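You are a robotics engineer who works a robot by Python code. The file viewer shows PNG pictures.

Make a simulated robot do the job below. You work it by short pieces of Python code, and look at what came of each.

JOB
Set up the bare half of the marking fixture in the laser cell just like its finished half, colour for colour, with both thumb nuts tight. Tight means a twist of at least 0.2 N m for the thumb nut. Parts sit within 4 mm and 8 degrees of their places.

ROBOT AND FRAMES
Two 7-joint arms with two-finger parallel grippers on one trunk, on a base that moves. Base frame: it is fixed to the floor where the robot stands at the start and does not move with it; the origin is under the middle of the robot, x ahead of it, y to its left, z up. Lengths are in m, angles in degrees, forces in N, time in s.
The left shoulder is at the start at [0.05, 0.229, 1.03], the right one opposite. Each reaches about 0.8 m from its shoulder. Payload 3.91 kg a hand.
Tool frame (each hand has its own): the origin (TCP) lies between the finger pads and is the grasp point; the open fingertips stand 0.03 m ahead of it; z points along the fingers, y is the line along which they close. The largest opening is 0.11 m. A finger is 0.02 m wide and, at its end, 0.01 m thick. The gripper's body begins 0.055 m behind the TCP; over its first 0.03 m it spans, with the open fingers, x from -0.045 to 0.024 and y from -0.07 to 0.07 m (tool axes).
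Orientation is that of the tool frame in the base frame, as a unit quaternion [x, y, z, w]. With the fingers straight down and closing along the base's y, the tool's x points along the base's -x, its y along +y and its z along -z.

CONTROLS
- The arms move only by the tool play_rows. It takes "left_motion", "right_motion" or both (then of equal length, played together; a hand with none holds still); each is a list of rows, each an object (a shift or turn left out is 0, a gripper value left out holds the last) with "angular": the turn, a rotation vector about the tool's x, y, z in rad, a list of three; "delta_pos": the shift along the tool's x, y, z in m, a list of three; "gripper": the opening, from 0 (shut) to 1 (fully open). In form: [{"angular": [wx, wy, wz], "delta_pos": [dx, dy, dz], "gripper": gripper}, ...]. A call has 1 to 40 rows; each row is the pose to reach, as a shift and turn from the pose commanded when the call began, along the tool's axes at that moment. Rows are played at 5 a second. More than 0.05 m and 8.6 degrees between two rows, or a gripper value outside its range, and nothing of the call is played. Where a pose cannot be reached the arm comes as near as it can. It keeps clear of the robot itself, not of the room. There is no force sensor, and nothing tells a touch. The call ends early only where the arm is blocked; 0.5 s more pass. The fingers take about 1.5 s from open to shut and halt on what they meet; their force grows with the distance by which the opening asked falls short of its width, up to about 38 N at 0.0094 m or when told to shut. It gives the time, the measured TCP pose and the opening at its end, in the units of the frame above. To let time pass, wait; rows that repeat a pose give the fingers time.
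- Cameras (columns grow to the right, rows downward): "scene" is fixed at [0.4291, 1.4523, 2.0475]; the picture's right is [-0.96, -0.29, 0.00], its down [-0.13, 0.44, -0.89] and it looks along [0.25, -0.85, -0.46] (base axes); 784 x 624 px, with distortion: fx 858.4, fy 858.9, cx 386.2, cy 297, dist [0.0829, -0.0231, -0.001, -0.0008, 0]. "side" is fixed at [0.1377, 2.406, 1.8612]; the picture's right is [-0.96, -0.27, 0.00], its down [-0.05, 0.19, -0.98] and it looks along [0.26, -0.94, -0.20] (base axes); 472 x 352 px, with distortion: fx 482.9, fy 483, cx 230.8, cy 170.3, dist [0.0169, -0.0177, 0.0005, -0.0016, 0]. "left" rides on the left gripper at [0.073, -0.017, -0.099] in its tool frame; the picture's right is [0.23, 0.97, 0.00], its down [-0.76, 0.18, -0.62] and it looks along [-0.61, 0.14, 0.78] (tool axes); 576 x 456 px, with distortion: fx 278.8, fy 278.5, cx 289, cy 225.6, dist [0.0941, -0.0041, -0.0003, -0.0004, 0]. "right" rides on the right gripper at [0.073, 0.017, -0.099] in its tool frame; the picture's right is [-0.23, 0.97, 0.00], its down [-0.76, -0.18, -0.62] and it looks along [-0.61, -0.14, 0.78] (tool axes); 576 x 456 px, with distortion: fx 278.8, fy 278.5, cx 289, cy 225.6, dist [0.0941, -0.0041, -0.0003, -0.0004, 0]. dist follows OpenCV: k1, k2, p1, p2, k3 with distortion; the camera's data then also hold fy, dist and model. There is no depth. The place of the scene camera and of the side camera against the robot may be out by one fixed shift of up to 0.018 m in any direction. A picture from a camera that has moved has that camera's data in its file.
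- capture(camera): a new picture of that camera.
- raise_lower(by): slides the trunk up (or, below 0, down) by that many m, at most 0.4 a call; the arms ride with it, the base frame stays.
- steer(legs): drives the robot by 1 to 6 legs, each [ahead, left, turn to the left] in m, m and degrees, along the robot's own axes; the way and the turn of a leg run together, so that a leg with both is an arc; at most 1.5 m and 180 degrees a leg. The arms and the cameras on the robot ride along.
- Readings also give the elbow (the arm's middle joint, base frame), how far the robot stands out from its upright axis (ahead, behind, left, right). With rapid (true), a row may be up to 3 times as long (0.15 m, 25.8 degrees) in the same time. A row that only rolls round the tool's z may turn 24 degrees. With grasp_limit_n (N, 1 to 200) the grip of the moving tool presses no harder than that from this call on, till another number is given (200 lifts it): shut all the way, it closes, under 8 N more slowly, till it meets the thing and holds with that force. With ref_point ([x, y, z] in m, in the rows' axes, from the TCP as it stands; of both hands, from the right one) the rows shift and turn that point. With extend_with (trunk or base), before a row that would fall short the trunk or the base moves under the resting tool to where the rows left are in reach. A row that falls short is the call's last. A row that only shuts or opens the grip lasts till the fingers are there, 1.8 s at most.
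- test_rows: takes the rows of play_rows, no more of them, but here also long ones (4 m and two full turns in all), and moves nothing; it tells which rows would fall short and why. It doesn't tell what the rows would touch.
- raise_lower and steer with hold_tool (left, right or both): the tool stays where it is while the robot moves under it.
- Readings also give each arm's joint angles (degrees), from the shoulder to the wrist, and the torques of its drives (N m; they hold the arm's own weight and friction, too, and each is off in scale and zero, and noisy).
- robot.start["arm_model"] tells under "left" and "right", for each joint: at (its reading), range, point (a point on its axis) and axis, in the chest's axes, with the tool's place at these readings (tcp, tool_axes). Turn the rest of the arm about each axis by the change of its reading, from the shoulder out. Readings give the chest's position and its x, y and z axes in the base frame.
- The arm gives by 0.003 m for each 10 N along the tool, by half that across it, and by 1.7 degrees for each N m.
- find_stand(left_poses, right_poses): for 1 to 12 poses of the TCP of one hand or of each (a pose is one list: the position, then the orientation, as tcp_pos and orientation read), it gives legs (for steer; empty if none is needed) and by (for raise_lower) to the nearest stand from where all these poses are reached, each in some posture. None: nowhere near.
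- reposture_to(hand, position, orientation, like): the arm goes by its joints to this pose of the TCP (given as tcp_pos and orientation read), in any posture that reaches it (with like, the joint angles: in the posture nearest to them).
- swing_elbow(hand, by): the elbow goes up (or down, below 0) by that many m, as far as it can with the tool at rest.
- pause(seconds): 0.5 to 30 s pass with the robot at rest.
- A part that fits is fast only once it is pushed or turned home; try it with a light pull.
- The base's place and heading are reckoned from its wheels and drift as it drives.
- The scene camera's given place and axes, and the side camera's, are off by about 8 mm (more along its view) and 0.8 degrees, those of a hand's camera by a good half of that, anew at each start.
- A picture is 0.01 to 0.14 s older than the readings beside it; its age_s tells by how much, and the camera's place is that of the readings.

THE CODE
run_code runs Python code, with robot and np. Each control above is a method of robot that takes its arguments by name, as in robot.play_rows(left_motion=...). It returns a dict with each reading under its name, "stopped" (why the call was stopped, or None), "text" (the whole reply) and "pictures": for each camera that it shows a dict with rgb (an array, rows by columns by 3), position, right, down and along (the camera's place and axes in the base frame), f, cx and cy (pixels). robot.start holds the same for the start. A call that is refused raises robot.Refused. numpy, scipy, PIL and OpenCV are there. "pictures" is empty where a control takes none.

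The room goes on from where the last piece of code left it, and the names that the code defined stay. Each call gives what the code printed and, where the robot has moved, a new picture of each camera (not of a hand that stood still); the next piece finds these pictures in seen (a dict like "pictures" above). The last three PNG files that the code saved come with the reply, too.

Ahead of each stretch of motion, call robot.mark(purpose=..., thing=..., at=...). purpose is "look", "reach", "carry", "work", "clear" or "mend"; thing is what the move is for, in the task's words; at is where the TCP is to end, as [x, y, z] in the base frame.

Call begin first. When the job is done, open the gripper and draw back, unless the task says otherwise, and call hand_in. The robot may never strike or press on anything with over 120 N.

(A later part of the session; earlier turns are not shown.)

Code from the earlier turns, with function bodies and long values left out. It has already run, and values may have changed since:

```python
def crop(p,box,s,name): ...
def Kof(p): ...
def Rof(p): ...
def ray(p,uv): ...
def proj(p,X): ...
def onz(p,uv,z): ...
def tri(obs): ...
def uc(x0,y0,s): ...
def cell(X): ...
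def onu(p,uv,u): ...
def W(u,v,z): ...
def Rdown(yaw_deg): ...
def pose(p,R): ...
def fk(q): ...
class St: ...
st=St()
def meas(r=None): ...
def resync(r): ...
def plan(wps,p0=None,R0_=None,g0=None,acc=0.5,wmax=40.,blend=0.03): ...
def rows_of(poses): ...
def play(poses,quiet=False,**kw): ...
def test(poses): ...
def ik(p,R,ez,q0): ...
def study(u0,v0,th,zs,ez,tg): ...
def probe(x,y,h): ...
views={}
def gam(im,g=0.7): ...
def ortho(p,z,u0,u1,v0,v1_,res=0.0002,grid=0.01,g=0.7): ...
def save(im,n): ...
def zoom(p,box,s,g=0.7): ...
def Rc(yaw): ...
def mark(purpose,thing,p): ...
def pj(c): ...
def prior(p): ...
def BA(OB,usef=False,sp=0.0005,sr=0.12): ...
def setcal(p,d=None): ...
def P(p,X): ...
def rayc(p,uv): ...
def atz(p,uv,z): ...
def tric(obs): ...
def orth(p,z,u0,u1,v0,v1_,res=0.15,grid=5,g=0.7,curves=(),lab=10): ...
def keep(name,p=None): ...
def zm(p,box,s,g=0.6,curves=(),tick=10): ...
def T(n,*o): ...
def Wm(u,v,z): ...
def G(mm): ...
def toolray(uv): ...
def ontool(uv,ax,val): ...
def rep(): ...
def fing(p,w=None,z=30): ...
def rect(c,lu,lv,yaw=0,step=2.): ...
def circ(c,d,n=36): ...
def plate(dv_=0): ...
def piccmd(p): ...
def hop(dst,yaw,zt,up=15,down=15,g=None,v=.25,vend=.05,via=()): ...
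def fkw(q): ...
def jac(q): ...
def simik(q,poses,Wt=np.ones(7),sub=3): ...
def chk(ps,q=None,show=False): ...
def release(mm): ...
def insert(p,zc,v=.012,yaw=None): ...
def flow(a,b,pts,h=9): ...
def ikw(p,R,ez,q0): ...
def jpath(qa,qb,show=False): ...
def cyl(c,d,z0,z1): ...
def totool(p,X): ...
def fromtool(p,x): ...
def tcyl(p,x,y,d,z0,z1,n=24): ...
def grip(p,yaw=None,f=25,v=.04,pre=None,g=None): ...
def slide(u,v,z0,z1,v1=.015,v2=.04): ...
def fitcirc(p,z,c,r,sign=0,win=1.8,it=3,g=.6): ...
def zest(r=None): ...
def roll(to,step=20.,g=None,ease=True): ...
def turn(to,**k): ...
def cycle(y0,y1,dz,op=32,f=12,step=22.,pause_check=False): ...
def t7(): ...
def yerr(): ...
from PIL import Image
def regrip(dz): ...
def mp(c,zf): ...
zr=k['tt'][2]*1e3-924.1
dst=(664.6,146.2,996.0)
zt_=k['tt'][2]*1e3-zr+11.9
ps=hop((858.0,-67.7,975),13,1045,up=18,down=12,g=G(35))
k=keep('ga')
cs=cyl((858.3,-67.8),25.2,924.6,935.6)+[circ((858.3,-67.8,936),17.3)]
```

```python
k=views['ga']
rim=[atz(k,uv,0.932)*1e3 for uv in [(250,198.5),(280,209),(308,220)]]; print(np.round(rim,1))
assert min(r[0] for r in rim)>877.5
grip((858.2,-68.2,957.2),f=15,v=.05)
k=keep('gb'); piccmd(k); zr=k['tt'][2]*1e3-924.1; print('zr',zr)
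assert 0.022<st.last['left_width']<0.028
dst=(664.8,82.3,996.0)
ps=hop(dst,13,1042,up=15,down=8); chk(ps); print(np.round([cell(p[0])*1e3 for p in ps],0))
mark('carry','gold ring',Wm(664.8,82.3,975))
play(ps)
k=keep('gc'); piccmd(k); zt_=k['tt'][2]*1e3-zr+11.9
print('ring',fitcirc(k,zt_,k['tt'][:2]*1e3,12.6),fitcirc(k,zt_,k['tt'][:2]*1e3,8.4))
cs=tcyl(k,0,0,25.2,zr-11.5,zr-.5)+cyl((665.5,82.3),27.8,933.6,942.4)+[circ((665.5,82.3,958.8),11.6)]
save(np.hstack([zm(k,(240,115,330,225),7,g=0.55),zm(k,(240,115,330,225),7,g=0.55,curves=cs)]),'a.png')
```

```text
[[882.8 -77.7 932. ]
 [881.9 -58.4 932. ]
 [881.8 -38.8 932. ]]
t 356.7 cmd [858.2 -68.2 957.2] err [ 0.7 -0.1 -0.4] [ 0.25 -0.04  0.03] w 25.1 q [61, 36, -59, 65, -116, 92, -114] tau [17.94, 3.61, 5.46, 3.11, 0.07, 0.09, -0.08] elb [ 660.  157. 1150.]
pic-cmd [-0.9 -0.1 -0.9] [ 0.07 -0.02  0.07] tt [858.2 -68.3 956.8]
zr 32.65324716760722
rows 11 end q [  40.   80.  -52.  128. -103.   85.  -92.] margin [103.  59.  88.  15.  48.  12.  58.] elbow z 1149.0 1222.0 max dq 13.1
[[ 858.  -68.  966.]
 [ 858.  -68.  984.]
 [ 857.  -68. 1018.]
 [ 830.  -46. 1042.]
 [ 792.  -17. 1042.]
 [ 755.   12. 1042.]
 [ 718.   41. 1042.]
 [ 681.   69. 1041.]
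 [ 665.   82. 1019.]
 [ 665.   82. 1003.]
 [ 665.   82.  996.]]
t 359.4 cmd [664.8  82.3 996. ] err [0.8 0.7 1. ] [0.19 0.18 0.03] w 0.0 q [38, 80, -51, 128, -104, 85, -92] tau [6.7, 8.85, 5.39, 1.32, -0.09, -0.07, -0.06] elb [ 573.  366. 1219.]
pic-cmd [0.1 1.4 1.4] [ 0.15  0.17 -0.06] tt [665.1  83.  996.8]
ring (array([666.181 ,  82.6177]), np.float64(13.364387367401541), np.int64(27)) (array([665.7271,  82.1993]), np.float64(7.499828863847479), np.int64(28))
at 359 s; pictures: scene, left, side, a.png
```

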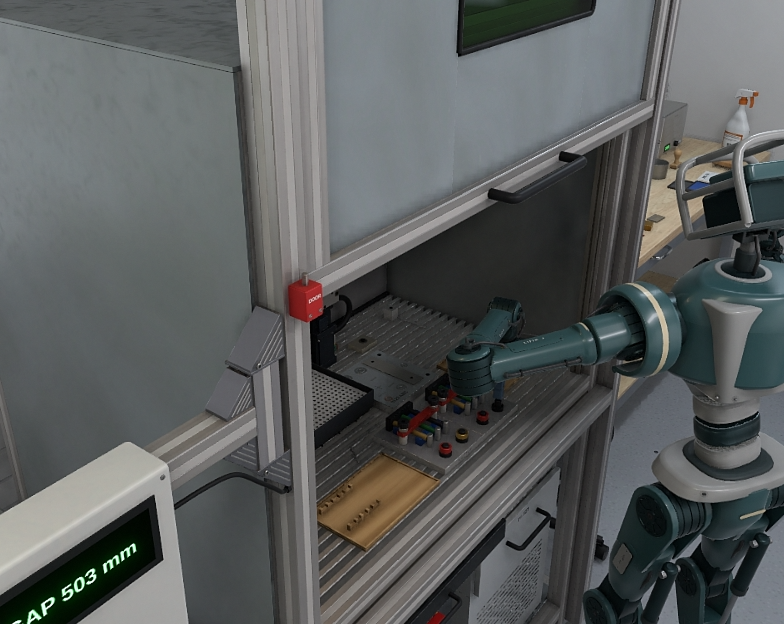

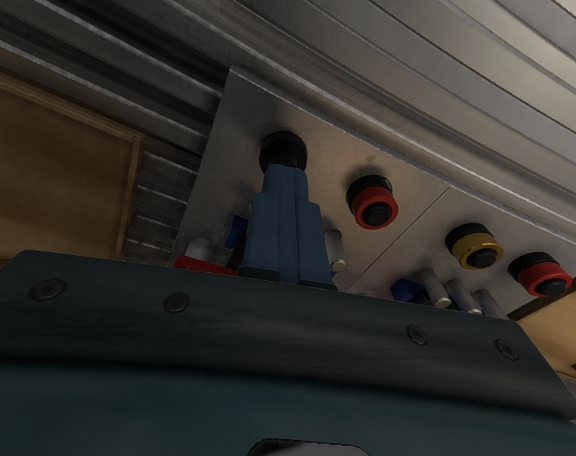

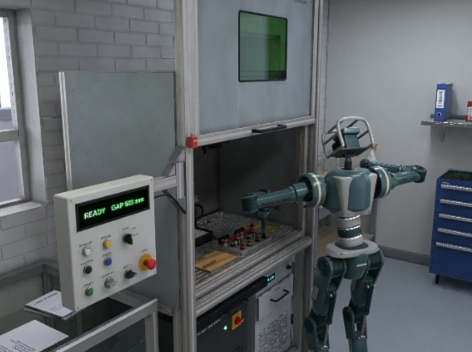

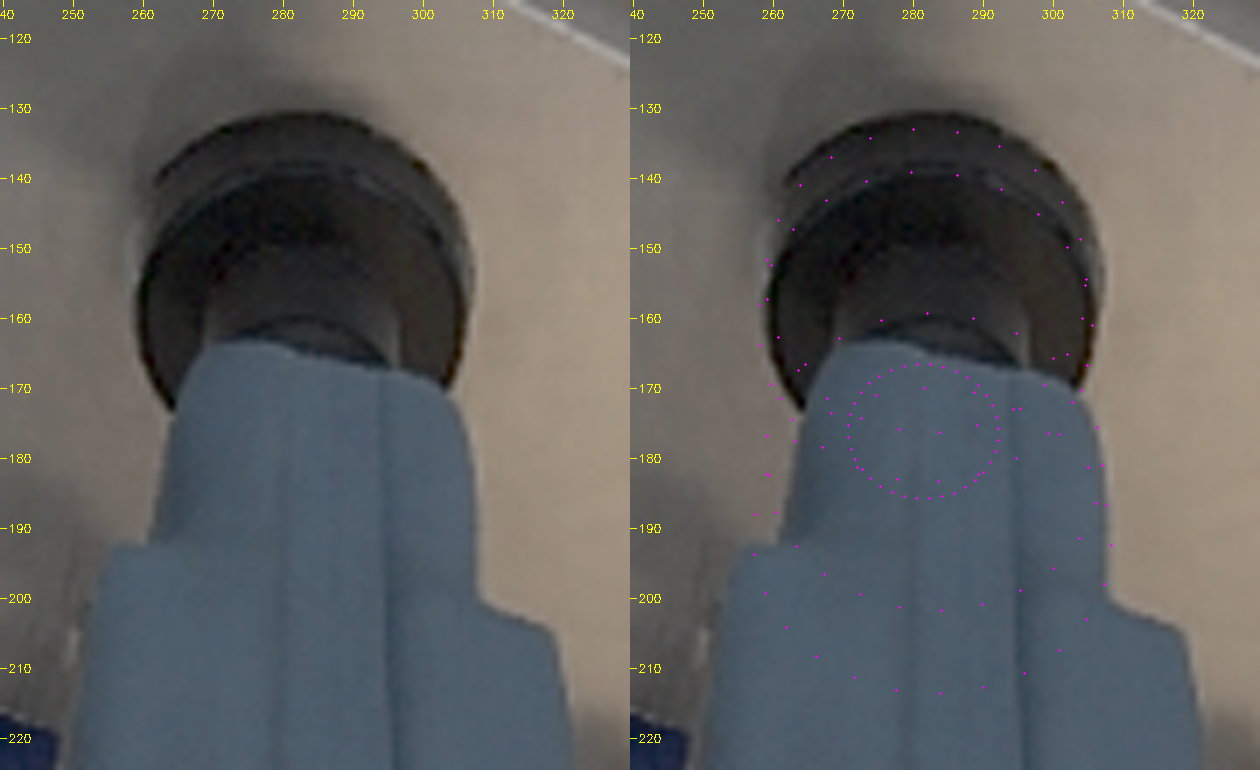

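```python
sc=robot.capture(camera='scene')['pictures']['scene']
im=Image.fromarray(gam(sc['rgb'],0.7)).crop((380,300,600,470)).resize((1320,1020),Image.LANCZOS); im.save('a.png')
v=views['gb']
save(np.hstack([zm(views['rb'],(235,125,335,235),6,g=0.55),zm(v,(235,125,335,235),6,g=0.55)]),'b.png')
Image.fromarray(gam(views['gc']['rgb'],0.6)).resize((1152,912),Image.LANCZOS).save('c.png')
print(st.last['text'])
```

```text
t: 359.4
left_tcp_pos: [0.6516, -0.1591, 0.997]
left_orientation: [0.068, 0.998, 0.002, -0.001]
left_width: 0.0
left_joint angles: [38.2, 80.1, -50.8, 127.6, -103.6, 85.4, -91.5]
left_joint torques: [6.7, 8.85, 5.39, 1.32, -0.09, -0.07, -0.06]
left_elbow: [0.6656, 0.1379, 1.2193]
right_tcp_pos: [0.1131, -0.5199, 1.1298]
right_orientation: [0.433, 0.901, 0.001, 0.0]
right_width: 0.11
right_joint angles: [130.2, 88.0, -116.3, 141.1, -78.3, 97.5, -126.3]
right_joint torques: [5.03, -5.59, 3.91, -1.2, 0.05, 0.06, -0.05]
right_elbow: [-0.1811, -0.5119, 1.2765]
left joints allow a turn about the tool's z of: [80.0, -260.0]
trunk travel left (down, up): [-0.485, 0.018]
robot x, y, heading: [0.1822, -0.1156, -51.1]
stands out: [0.382, 0.295, 0.598, 0.601]
chest position: [0.1867, -0.1153, 1.2637]
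chest axes: [[0.627, -0.779, 0.0], [0.779, 0.627, 0.0], [0.0, 0.0, 1.0]]
at 359 s; pictures: a.png, b.png, c.png
```

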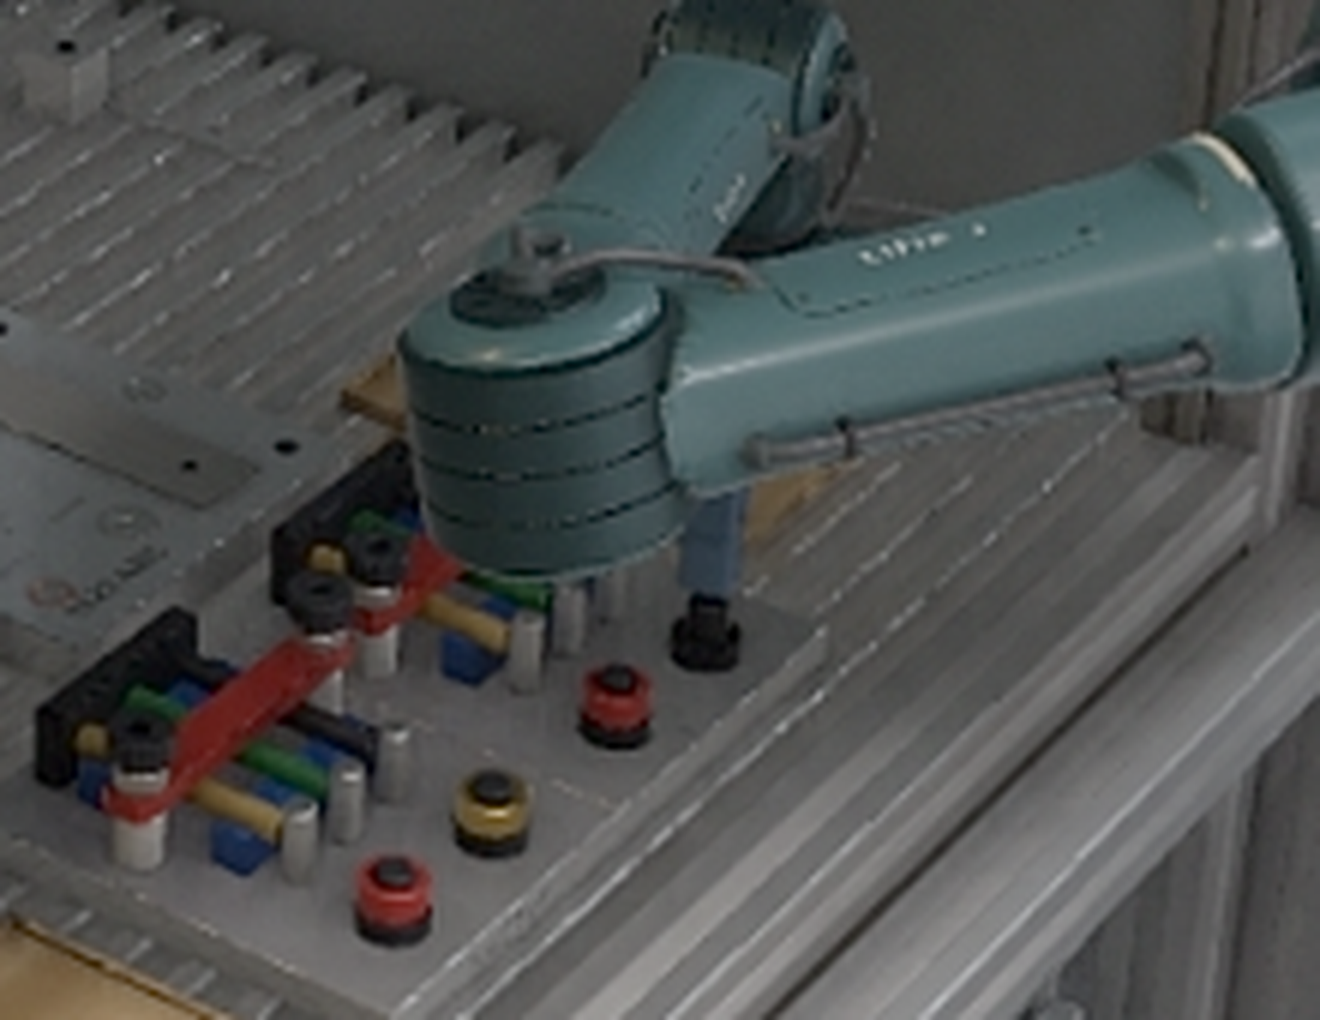

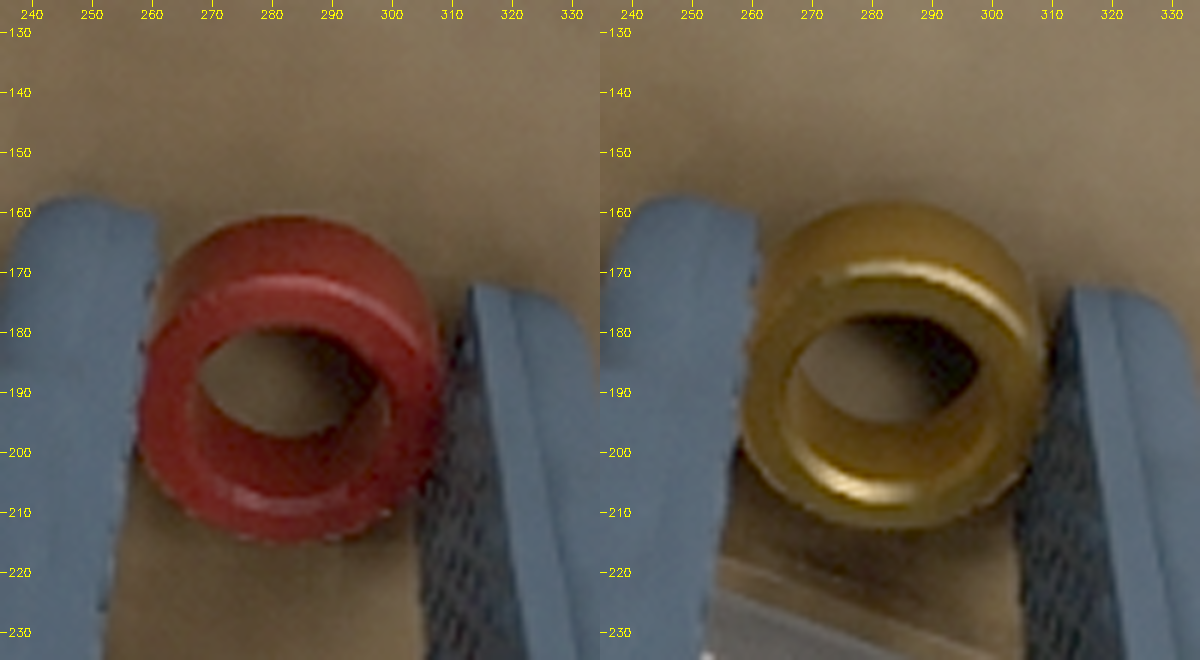

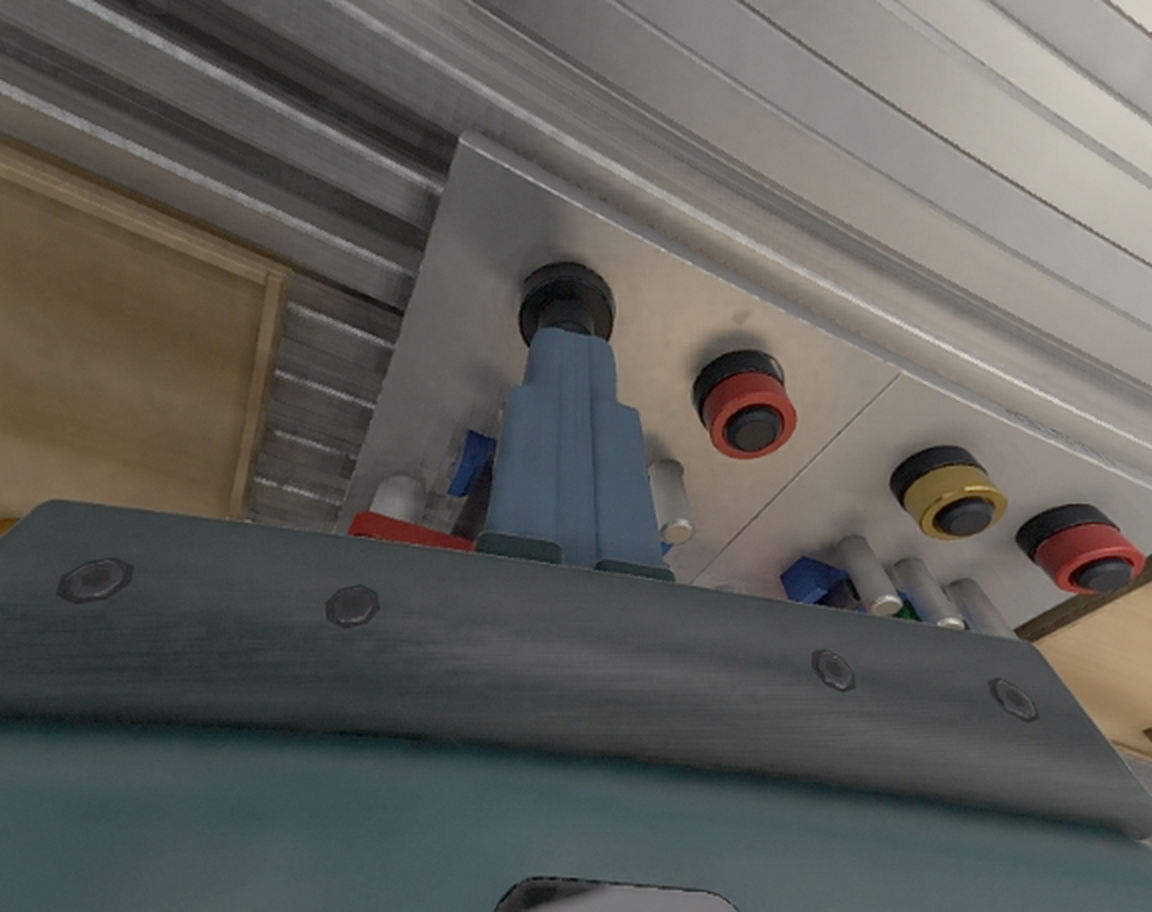

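```python
k=keep('gd')
save(zm(k,(0,235,50,285),16,g=0.5,tick=5),'a.png')
for uv in [(0,259),(5,259),(9,260)]:
    print([ (atz(k,uv,z)*1e3).round(1) for z in (0.924,0.936)])
sd=robot.capture(camera='side')['pictures']['side']
Image.fromarray(gam(sd['rgb'],0.7)).crop((200,190,320,270)).resize((1200,800),Image.LANCZOS).save('b.png')
```

```text
[array([848.5, -73.8, 924. ]), array([830.6, -64.9, 936. ])]
[array([847.1, -70.8, 924. ]), array([829.4, -62. , 936. ])]
[array([847.2, -68.4, 924. ]), array([829.5, -59.8, 936. ])]
at 359 s; pictures: a.png, b.png
```

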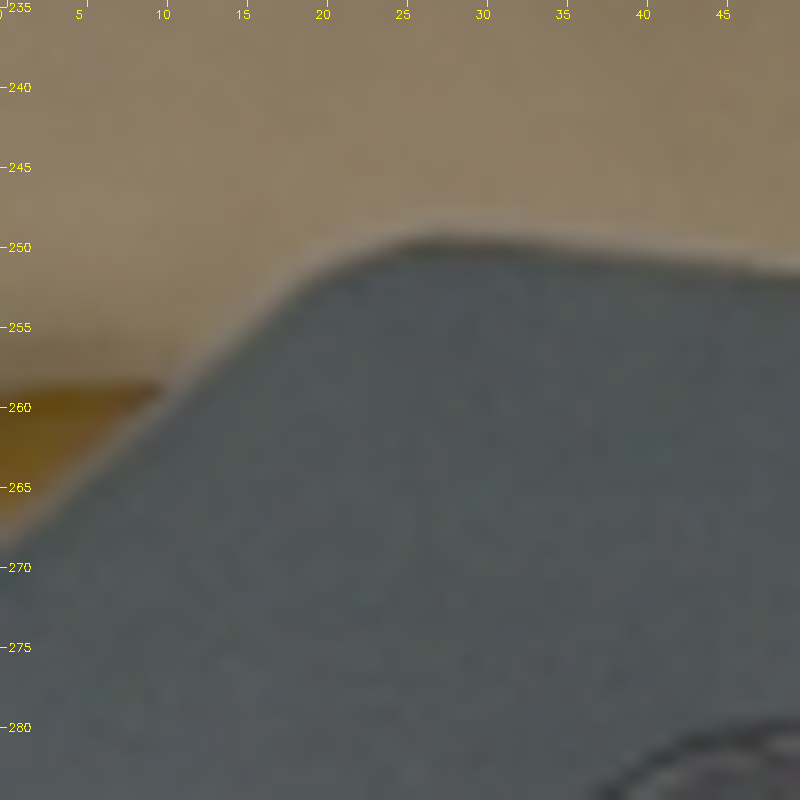

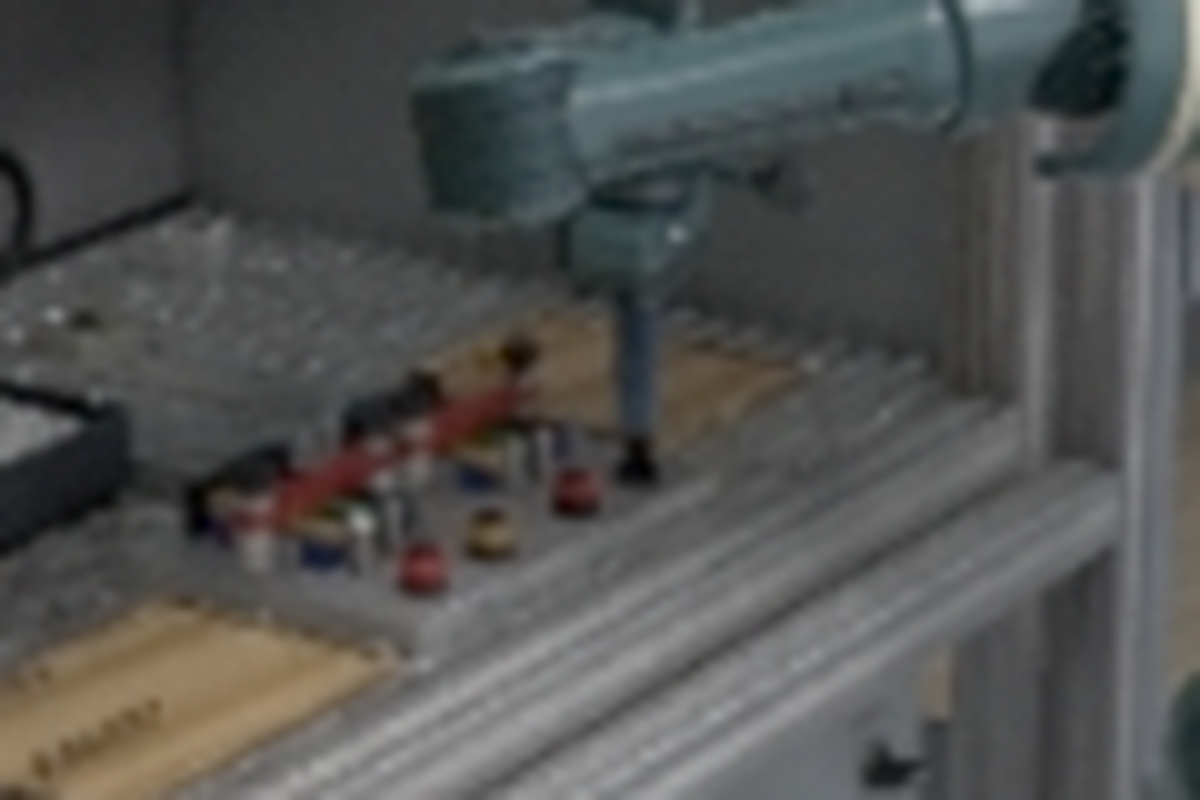

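```python
mark('mend','gold ring',Wm(858.5,-67.5,957))
ps=hop((858.3,-67.5,981),13,1042,up=10,down=12,g=G(36)); chk(ps); print(np.round([cell(p[0])*1e3 for p in ps],0))
play(ps,grasp_limit_n=30)
k=keep('ge'); piccmd(k)
print(fitcirc(k,936,(858.3,-67.8),12.7),fitcirc(k,936,(858.3,-67.8),8.5))
cs=cyl((858.3,-68.2),25.2,924.6,935.6)+[circ((858.3,-68.2,936),17.3)]
save(zm(k,(225,105,345,225),7,g=0.55,curves=cs),'a.png')
```

```text
rows 11 end q [  63.   36.  -56.   66. -116.   95. -114.] margin [104.  59.  91.  15.  48.  11.  58.] elbow z 1151.0 1222.0 max dq 12.9
[[ 665.   82. 1004.]
 [ 665.   82. 1025.]
 [ 688.   64. 1042.]
 [ 725.   36. 1042.]
 [ 761.    8. 1042.]
 [ 797.  -20. 1042.]
 [ 833.  -48. 1042.]
 [ 858.  -67. 1023.]
 [ 858.  -68.  998.]
 [ 858.  -68.  988.]
 [ 858.  -68.  981.]]
t 362.1 cmd [858.3 -67.5 981. ] err [-0.8 -0.5  1.2] [0.   0.   0.03] w 35.7 q [63, 37, -57, 67, -116, 95, -114] tau [18.25, 2.85, 5.68, 2.34, 0.14, 0.21, -0.12] elb [ 664.  161. 1155.]
pic-cmd [-1.6  0.6  1.8] [ 0.04 -0.01 -0.15] tt [857.5 -67.5 982. ]
(array([857.6168, -68.1316]), np.float64(12.697568613788471), np.int64(19)) (array([858.3694, -68.243 ]), np.float64(9.134660751476542), np.int64(25))
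at 362 s; pictures: scene, left, side, a.png
```

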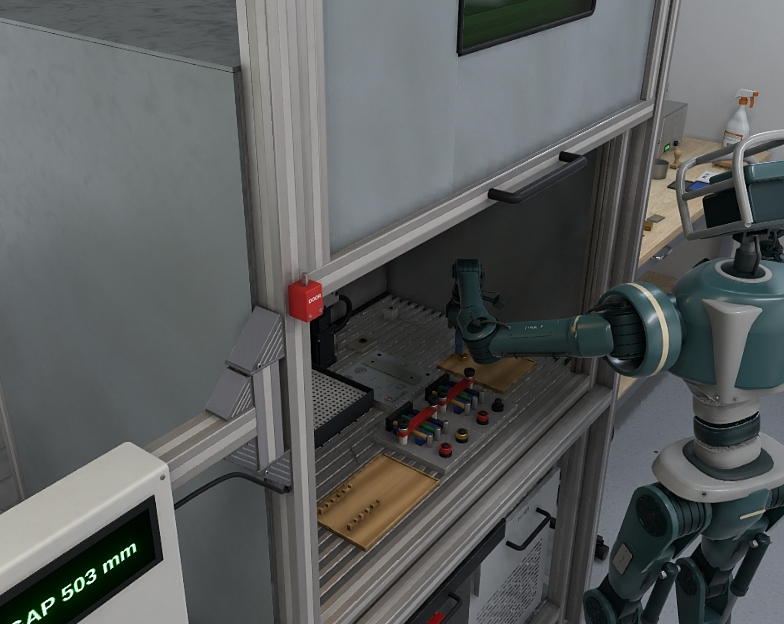

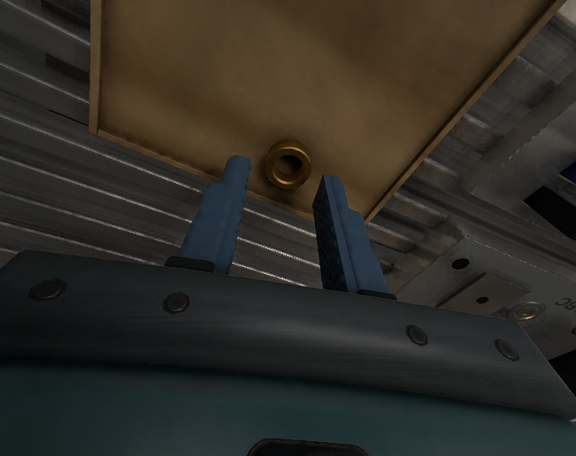

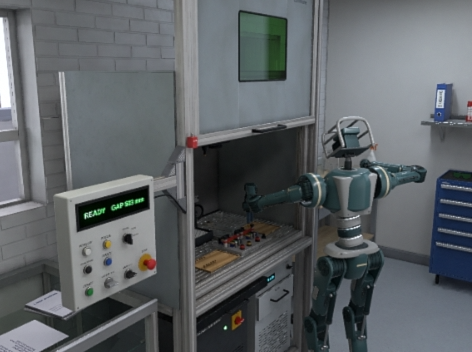

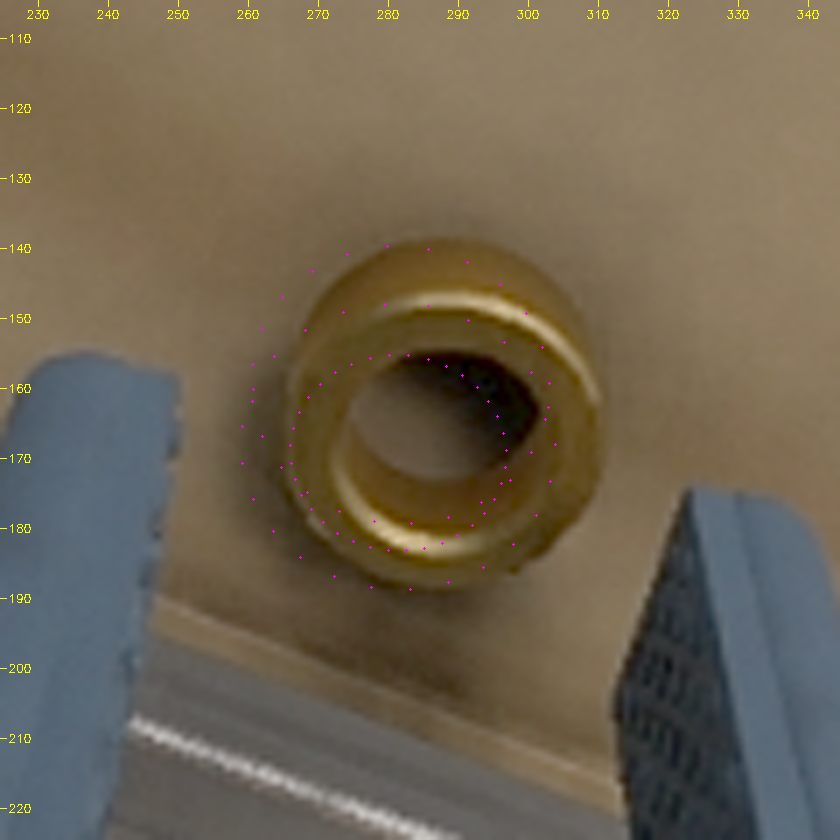

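```python
k=views['ge']
a=fitcirc(k,936,(857.5,-64.8),12.7); b=fitcirc(k,936,(857.5,-64.8),8.4); print(a,b)
c=(a[0]+b[0])/2; assert np.linalg.norm(c-[857.5,-64.8])<1.5
mark('mend','gold ring',Wm(c[0],c[1],957))
grip((c[0]+0.5,c[1],956.8),f=30,v=.05,pre=972)
k=keep('gf'); piccmd(k); zr=k['tt'][2]*1e3-924.1; print('zr',zr)
assert 0.022<st.last['left_width']<0.028
mark('carry','gold ring',Wm(664.8,82.3,975))
s=cell(st.p)*1e3
play(plan([dict(p=Wm(s[0],s[1],972),v=.03)])); k=keep('gg')
save(np.hstack([zm(views[n],(235,125,335,235),6,g=0.55) for n in ['gf','gg']]),'a.png')
```

```text
(array([856.5503, -65.1191]), np.float64(12.47004675917605), np.int64(55)) (array([856.6981, -64.7499]), np.float64(9.084477771796708), np.int64(56))
t 364.1 cmd [857.1 -64.9 956.8] err [0.3 0.4 0.1] [0.   0.   0.03] w 24.6 q [61, 36, -58, 66, -117, 92, -115] tau [17.32, 3.82, 5.95, 2.85, 0.01, 0.04, -0.01] elb [ 662.  165. 1143.]
pic-cmd [-0.4 -0.9  0.4] [ 0.05  0.03 -0.15] tt [857.1 -65.1 957. ]
zr 32.867036611812864
t 365.1 cmd [857.1 -64.9 972. ] err [ 0.9 -0.4  1.3] [0.   0.   0.03] w 24.6 q [62, 37, -58, 67, -116, 94, -114] tau [17.99, 3.88, 5.77, 2.82, 0.06, 0.22, -0.03] elb [ 663.  162. 1150.]
at 365 s; pictures: scene, left, side, a.png
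```

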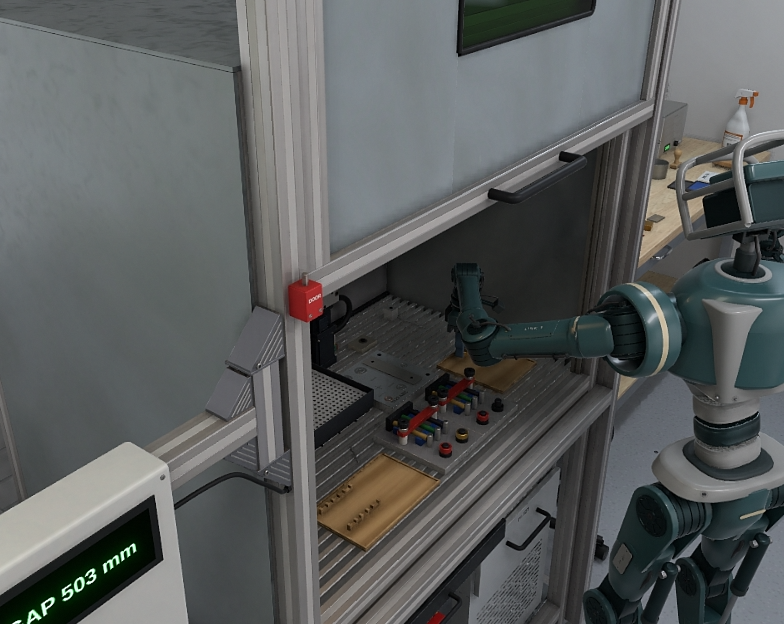

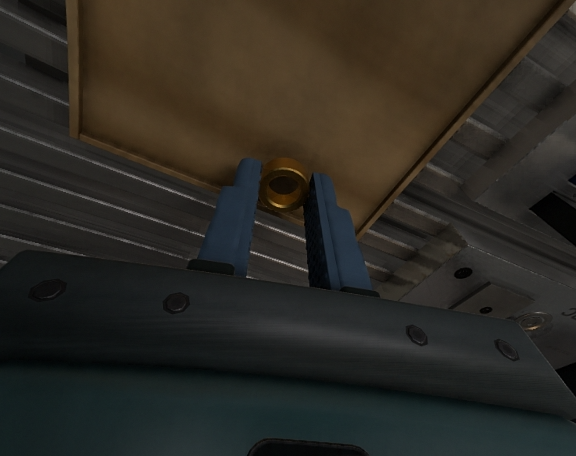

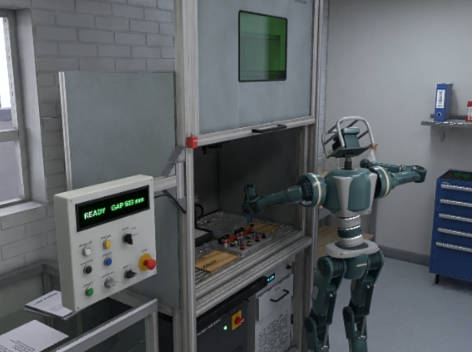

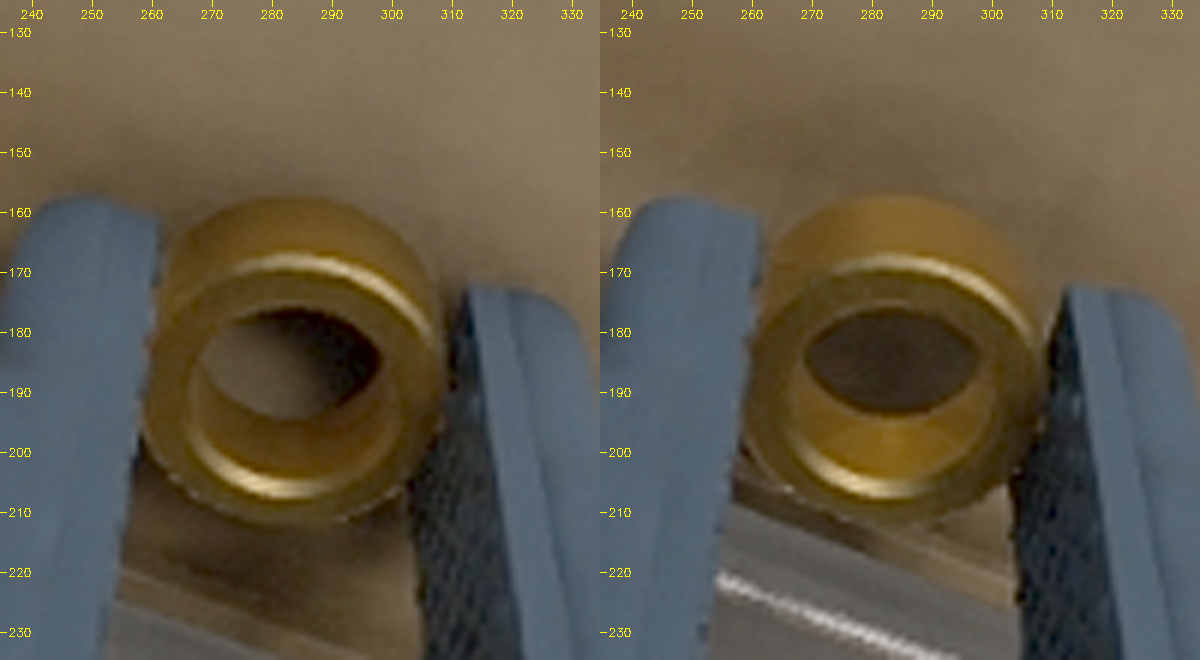

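```python
import time
time.sleep(1.5)
r=robot.capture(camera='left'); k=keep('gh',r['pictures']['left']); print(r['text'])
cs=tcyl(k,1.5,0,25.2,zr-11.5,zr-.5)+tcyl(k,1.5,0,16.8,zr-11.5,zr-.5)
save(np.hstack([zm(views[n],(250,145,320,225),6,g=0.55,curves=tcyl(views[n],1.5,0,25.2,zr-11.5,zr-.5)+tcyl(views[n],1.5,0,16.8,zr-11.5,zr-.5)) for n in ['gf','gg','gh']]),'a.png')
```

```text
taken
at 365 s; pictures: a.png
```

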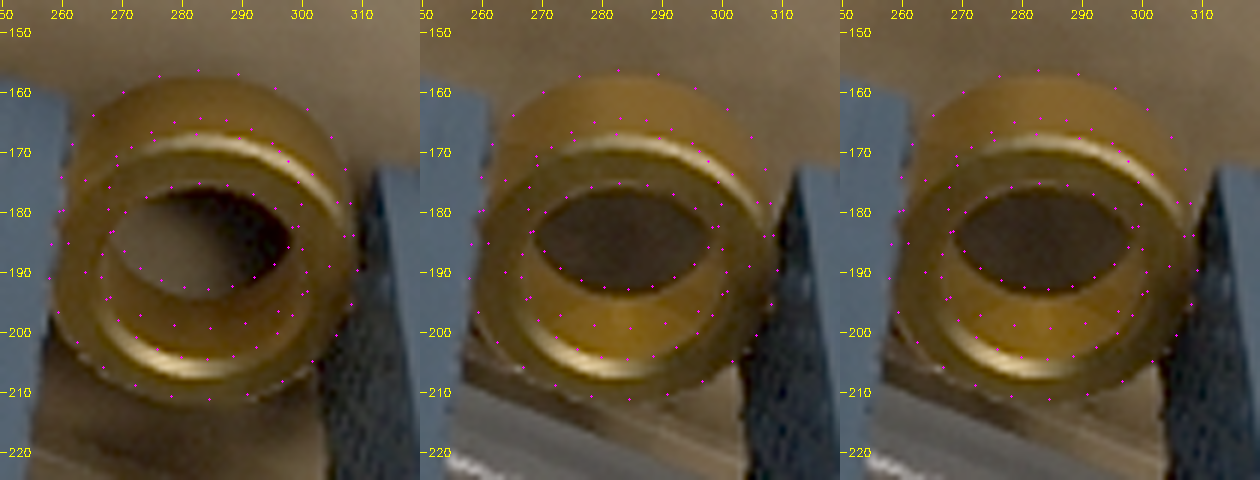

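```python
mark('carry','gold ring',Wm(666.2,82.4,975))
w=[dict(p=Wm(845,-62,990),v=.08,b=.012),dict(p=Wm(715,-10,1003),v=.14,b=.05),dict(p=Wm(666.2,82.4,1006),v=.14,b=.012),dict(p=Wm(666.2,82.4,996),v=.04)]
ps=plan(w,acc=0.3); chk(ps); print(np.round([cell(p[0])*1e3 for p in ps],0))
play(ps)
k=keep('gi'); piccmd(k); zt_=k['tt'][2]*1e3-zr+11.9
print('ring',fitcirc(k,zt_,k['tt'][:2]*1e3-[1.1,.3],12.6),fitcirc(k,zt_,k['tt'][:2]*1e3-[1.1,.3],8.4))
cs=tcyl(k,1.2,0,25.2,zr-11.5,zr-.5)+cyl((665.5,82.5),27.8,933.6,942.4)+[circ((665.5,82.5,958.8),11.6)]
save(np.hstack([zm(k,(240,115,330,225),7,g=0.55),zm(k,(240,115,330,225),7,g=0.55,curves=cs)]),'a.png')
```

```text
rows 13 end q [  38.   80.  -51.  127. -103.   85.  -92.] margin [104.  61.  90.  16.  48.  16.  59.] elbow z 1148.0 1216.0 max dq 8.4
[[ 854.  -64.  977.]
 [ 844.  -61.  988.]
 [ 825.  -54.  992.]
 [ 799.  -44.  995.]
 [ 773.  -33.  997.]
 [ 748.  -22. 1000.]
 [ 725.   -7. 1002.]
 [ 706.   13. 1003.]
 [ 691.   36. 1004.]
 [ 678.   60. 1005.]
 [ 669.   76. 1006.]
 [ 666.   82. 1001.]
 [ 666.   82.  996.]]
t 368.0 cmd [666.2  82.4 996. ] err [-0.2  1.4  1.2] [ 0.    0.   -0.08] w 24.6 q [37, 80, -50, 127, -104, 85, -92] tau [6.81, 10.48, 5.89, 1.88, -0.05, 0.01, -0.04] elb [ 572.  369. 1214.]
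pic-cmd [-1.4  0.4  0.3] [ 0.    0.1  -0.19] tt [665.7  83.  996.5]
ring (array([664.8694,  82.7924]), np.float64(12.267453020543607), np.int64(46)) (array([664.2469,  82.5418]), np.float64(8.279629508070759), np.int64(49))
at 368 s; pictures: scene, left, side, a.png
```

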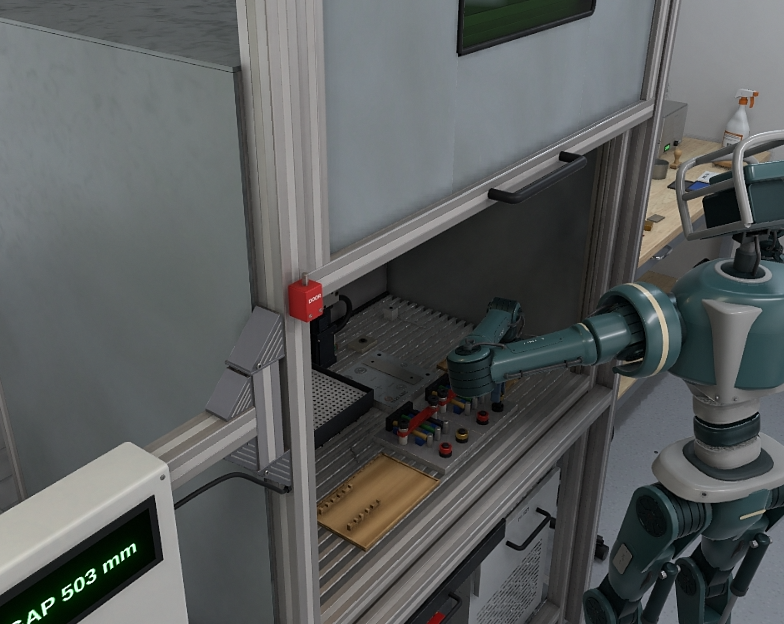

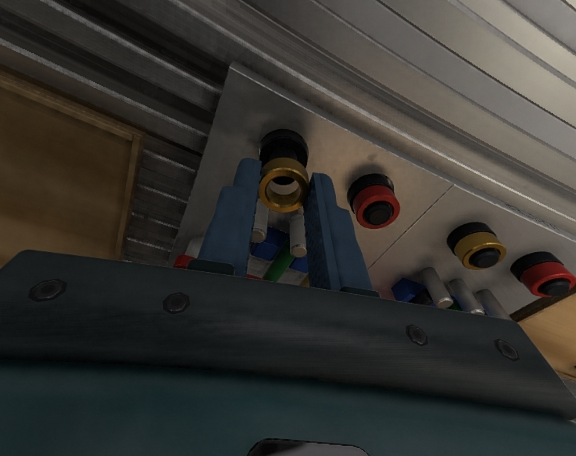

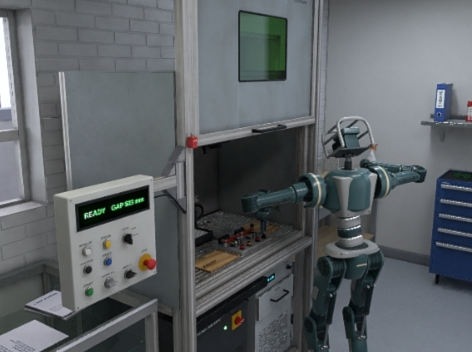

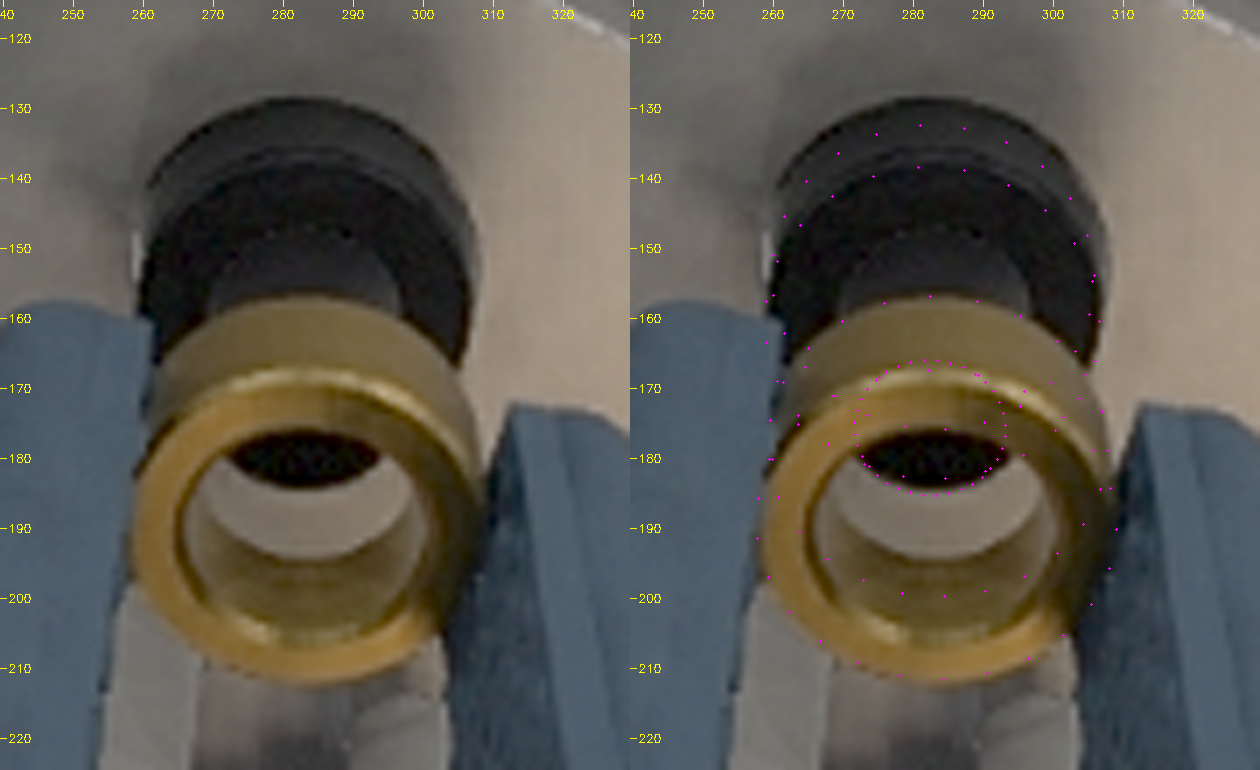

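```python
mark('carry','gold ring',Wm(666.1,82.4,974.8))
ps=plan([dict(p=Wm(666.1,82.4,992.5),v=.02,b=.001),dict(p=Wm(666.1,82.4,986),v=.014,b=0),dict(p=Wm(666.1,82.4,974.8),v=.022)])
play(ps); k=keep('gj'); piccmd(k); print(zest())
cs=cyl((665.0,82.5),27.8,933.6,942.4)+[circ((665.0,82.5,958.8),11.6)]
save(np.hstack([zm(k,(240,115,330,225),7,g=0.55),zm(k,(240,115,330,225),7,g=0.55,curves=cs)]),'a.png')
```

```text
t 369.4 cmd [666.1  82.4 974.8] err [0.9 0.5 2.7] [0.   0.   0.03] w 24.6 q [35, 79, -51, 126, -107, 83, -92] tau [5.41, 8.86, 5.52, 1.19, -0.15, -0.11, -0.11] elb [ 573.  365. 1210.]
pic-cmd [-1.3  0.5  1.7] [-0.03  0.08 -0.06] tt [666.   82.7 976.3]
(977.5, np.float64(975.7))
at 369 s; pictures: scene, left, side, a.png
```

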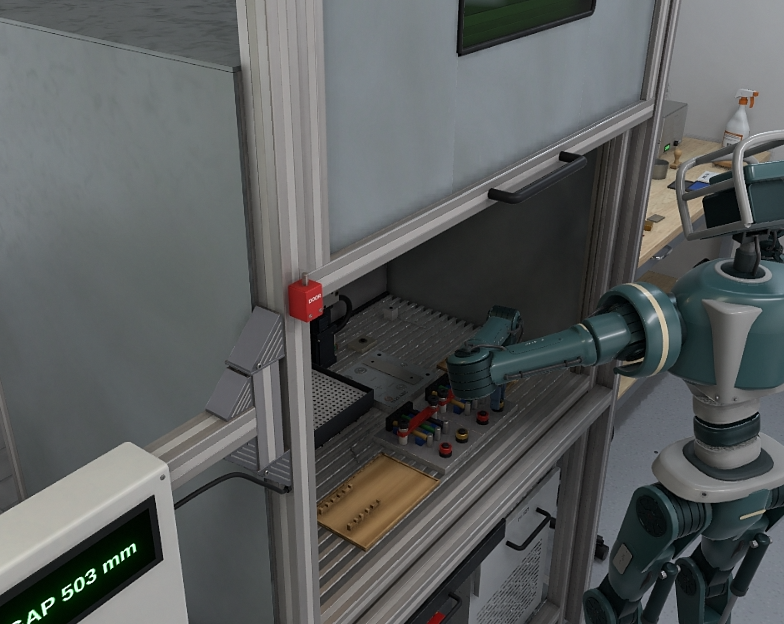

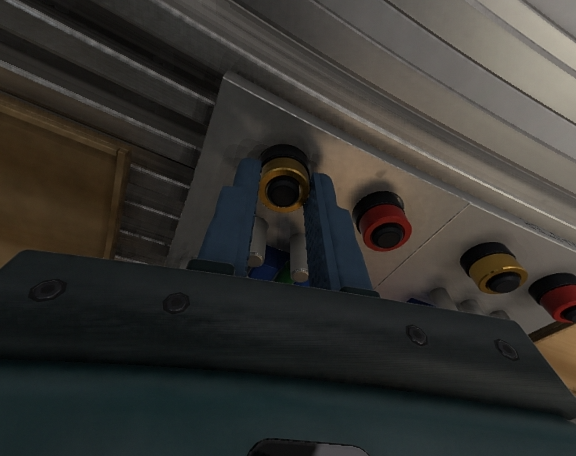

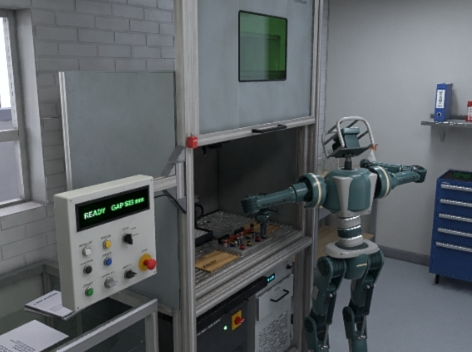

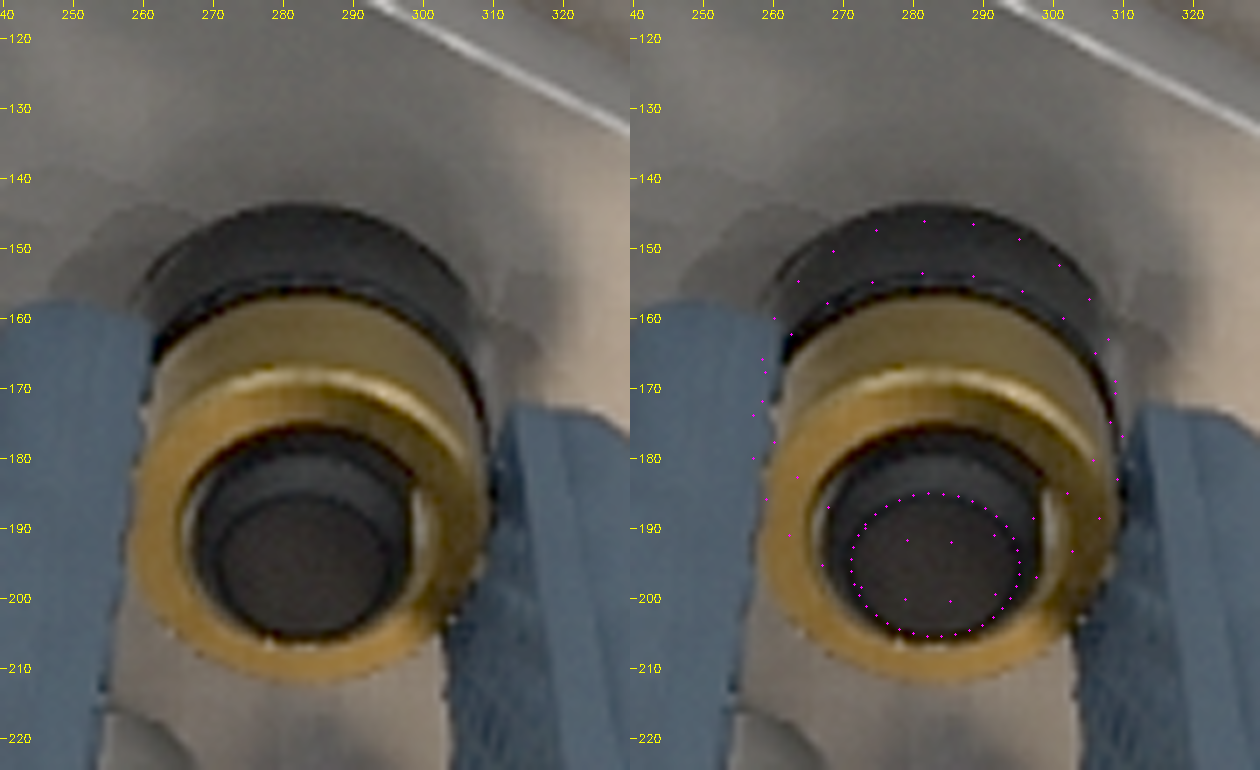

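```python
s=cell(st.p)*1e3
f=fkw(st.last['left_joint angles']); print([ (cell(x)*1e3).round() for x in f[2]])
g0=st.g; st.g=G(35)
w=[dict(p=Wm(s[0],s[1],995),v=.08,b=0),dict(p=Wm(s[0]-3,s[1],1050),g=G(60),v=.2,b=.03),dict(p=Wm(600,90,1075),g=1.0,v=.2)]
ps=plan(w); st.g=g0
chk(ps); print(np.round([cell(p[0])*1e3 for p in ps],0)); print(test(ps))
```

```text
[array([ 340.,   76., 1260.]), array([ 373.,  131., 1260.]), array([ 428.,  205., 1246.]), array([ 571.,  365., 1207.]), array([ 613.,  278., 1189.]), array([ 665.,   82., 1164.]), array([ 665.,   82., 1109.])]
rows 9 end q [ 44.  89. -42. 143. -89.  92. -83.] margin [102.  58.  97.   1.  59.  23.  80.] elbow z 1209.0 1257.0 max dq 3.4
[[ 666.   82.  983.]
 [ 666.   82.  997.]
 [ 665.   82. 1021.]
 [ 659.   83. 1043.]
 [ 650.   84. 1053.]
 [ 637.   86. 1060.]
 [ 622.   87. 1066.]
 [ 607.   89. 1072.]
 [ 600.   90. 1075.]]
every row is in reach
None
at 369 s; pictures: scene, side
```

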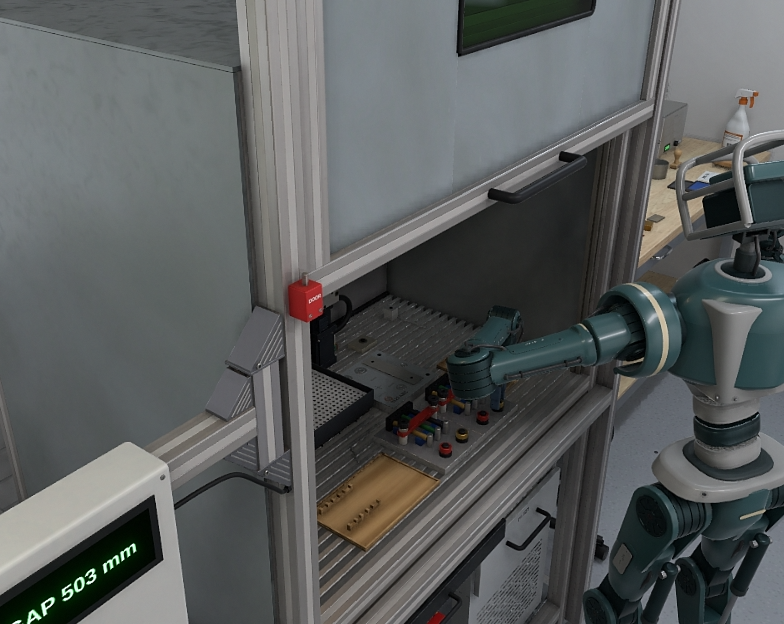

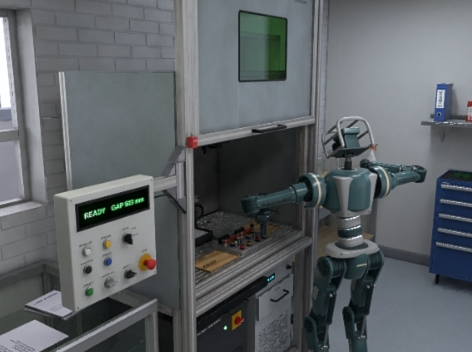

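```python
mark('clear','gold ring',Wm(632,95,1100))
release(35)
w=[dict(p=Wm(s[0],s[1],995),v=.08,b=0),dict(p=Wm(s[0]-2,s[1],1050),g=G(62),v=.2,b=.03),dict(p=Wm(632,95,1100),g=1.0,v=.2)]
ps=plan(w); chk(ps); play(ps)
k=keep('fin'); piccmd(k)
Image.fromarray(gam(k['rgb'],0.65)).crop((130,60,576,330)).resize((1338,810),Image.LANCZOS).save('a.png')
sc=robot.capture(camera='scene')['pictures']['scene']
Image.fromarray(gam(sc['rgb'],0.7)).crop((360,340,550,490)).resize((1330,1050),Image.LANCZOS).save('b.png')
```

```text
rows 8 end q [ 47.  88. -40. 137. -86.  97. -88.] margin [102.  59.  97.   7.  59.  18.  80.] elbow z 1210.0 1254.0 max dq 3.8
t 372.1 cmd [ 632.   95. 1100.] err [0.5 0.7 0.2] [-0.14  0.08  0.03] w 110.1 q [46, 88, -39, 137, -86, 96, -88] tau [5.9, 8.53, 5.86, -0.27, 0.17, -0.01, -0.11] elb [ 554.  383. 1258.]
pic-cmd [-0.2  0.   1.4] [-0.12  0.23 -0.19] tt [ 632.1   95.2 1100.5]
at 372 s; pictures: scene, left, side, a.png, b.png
```

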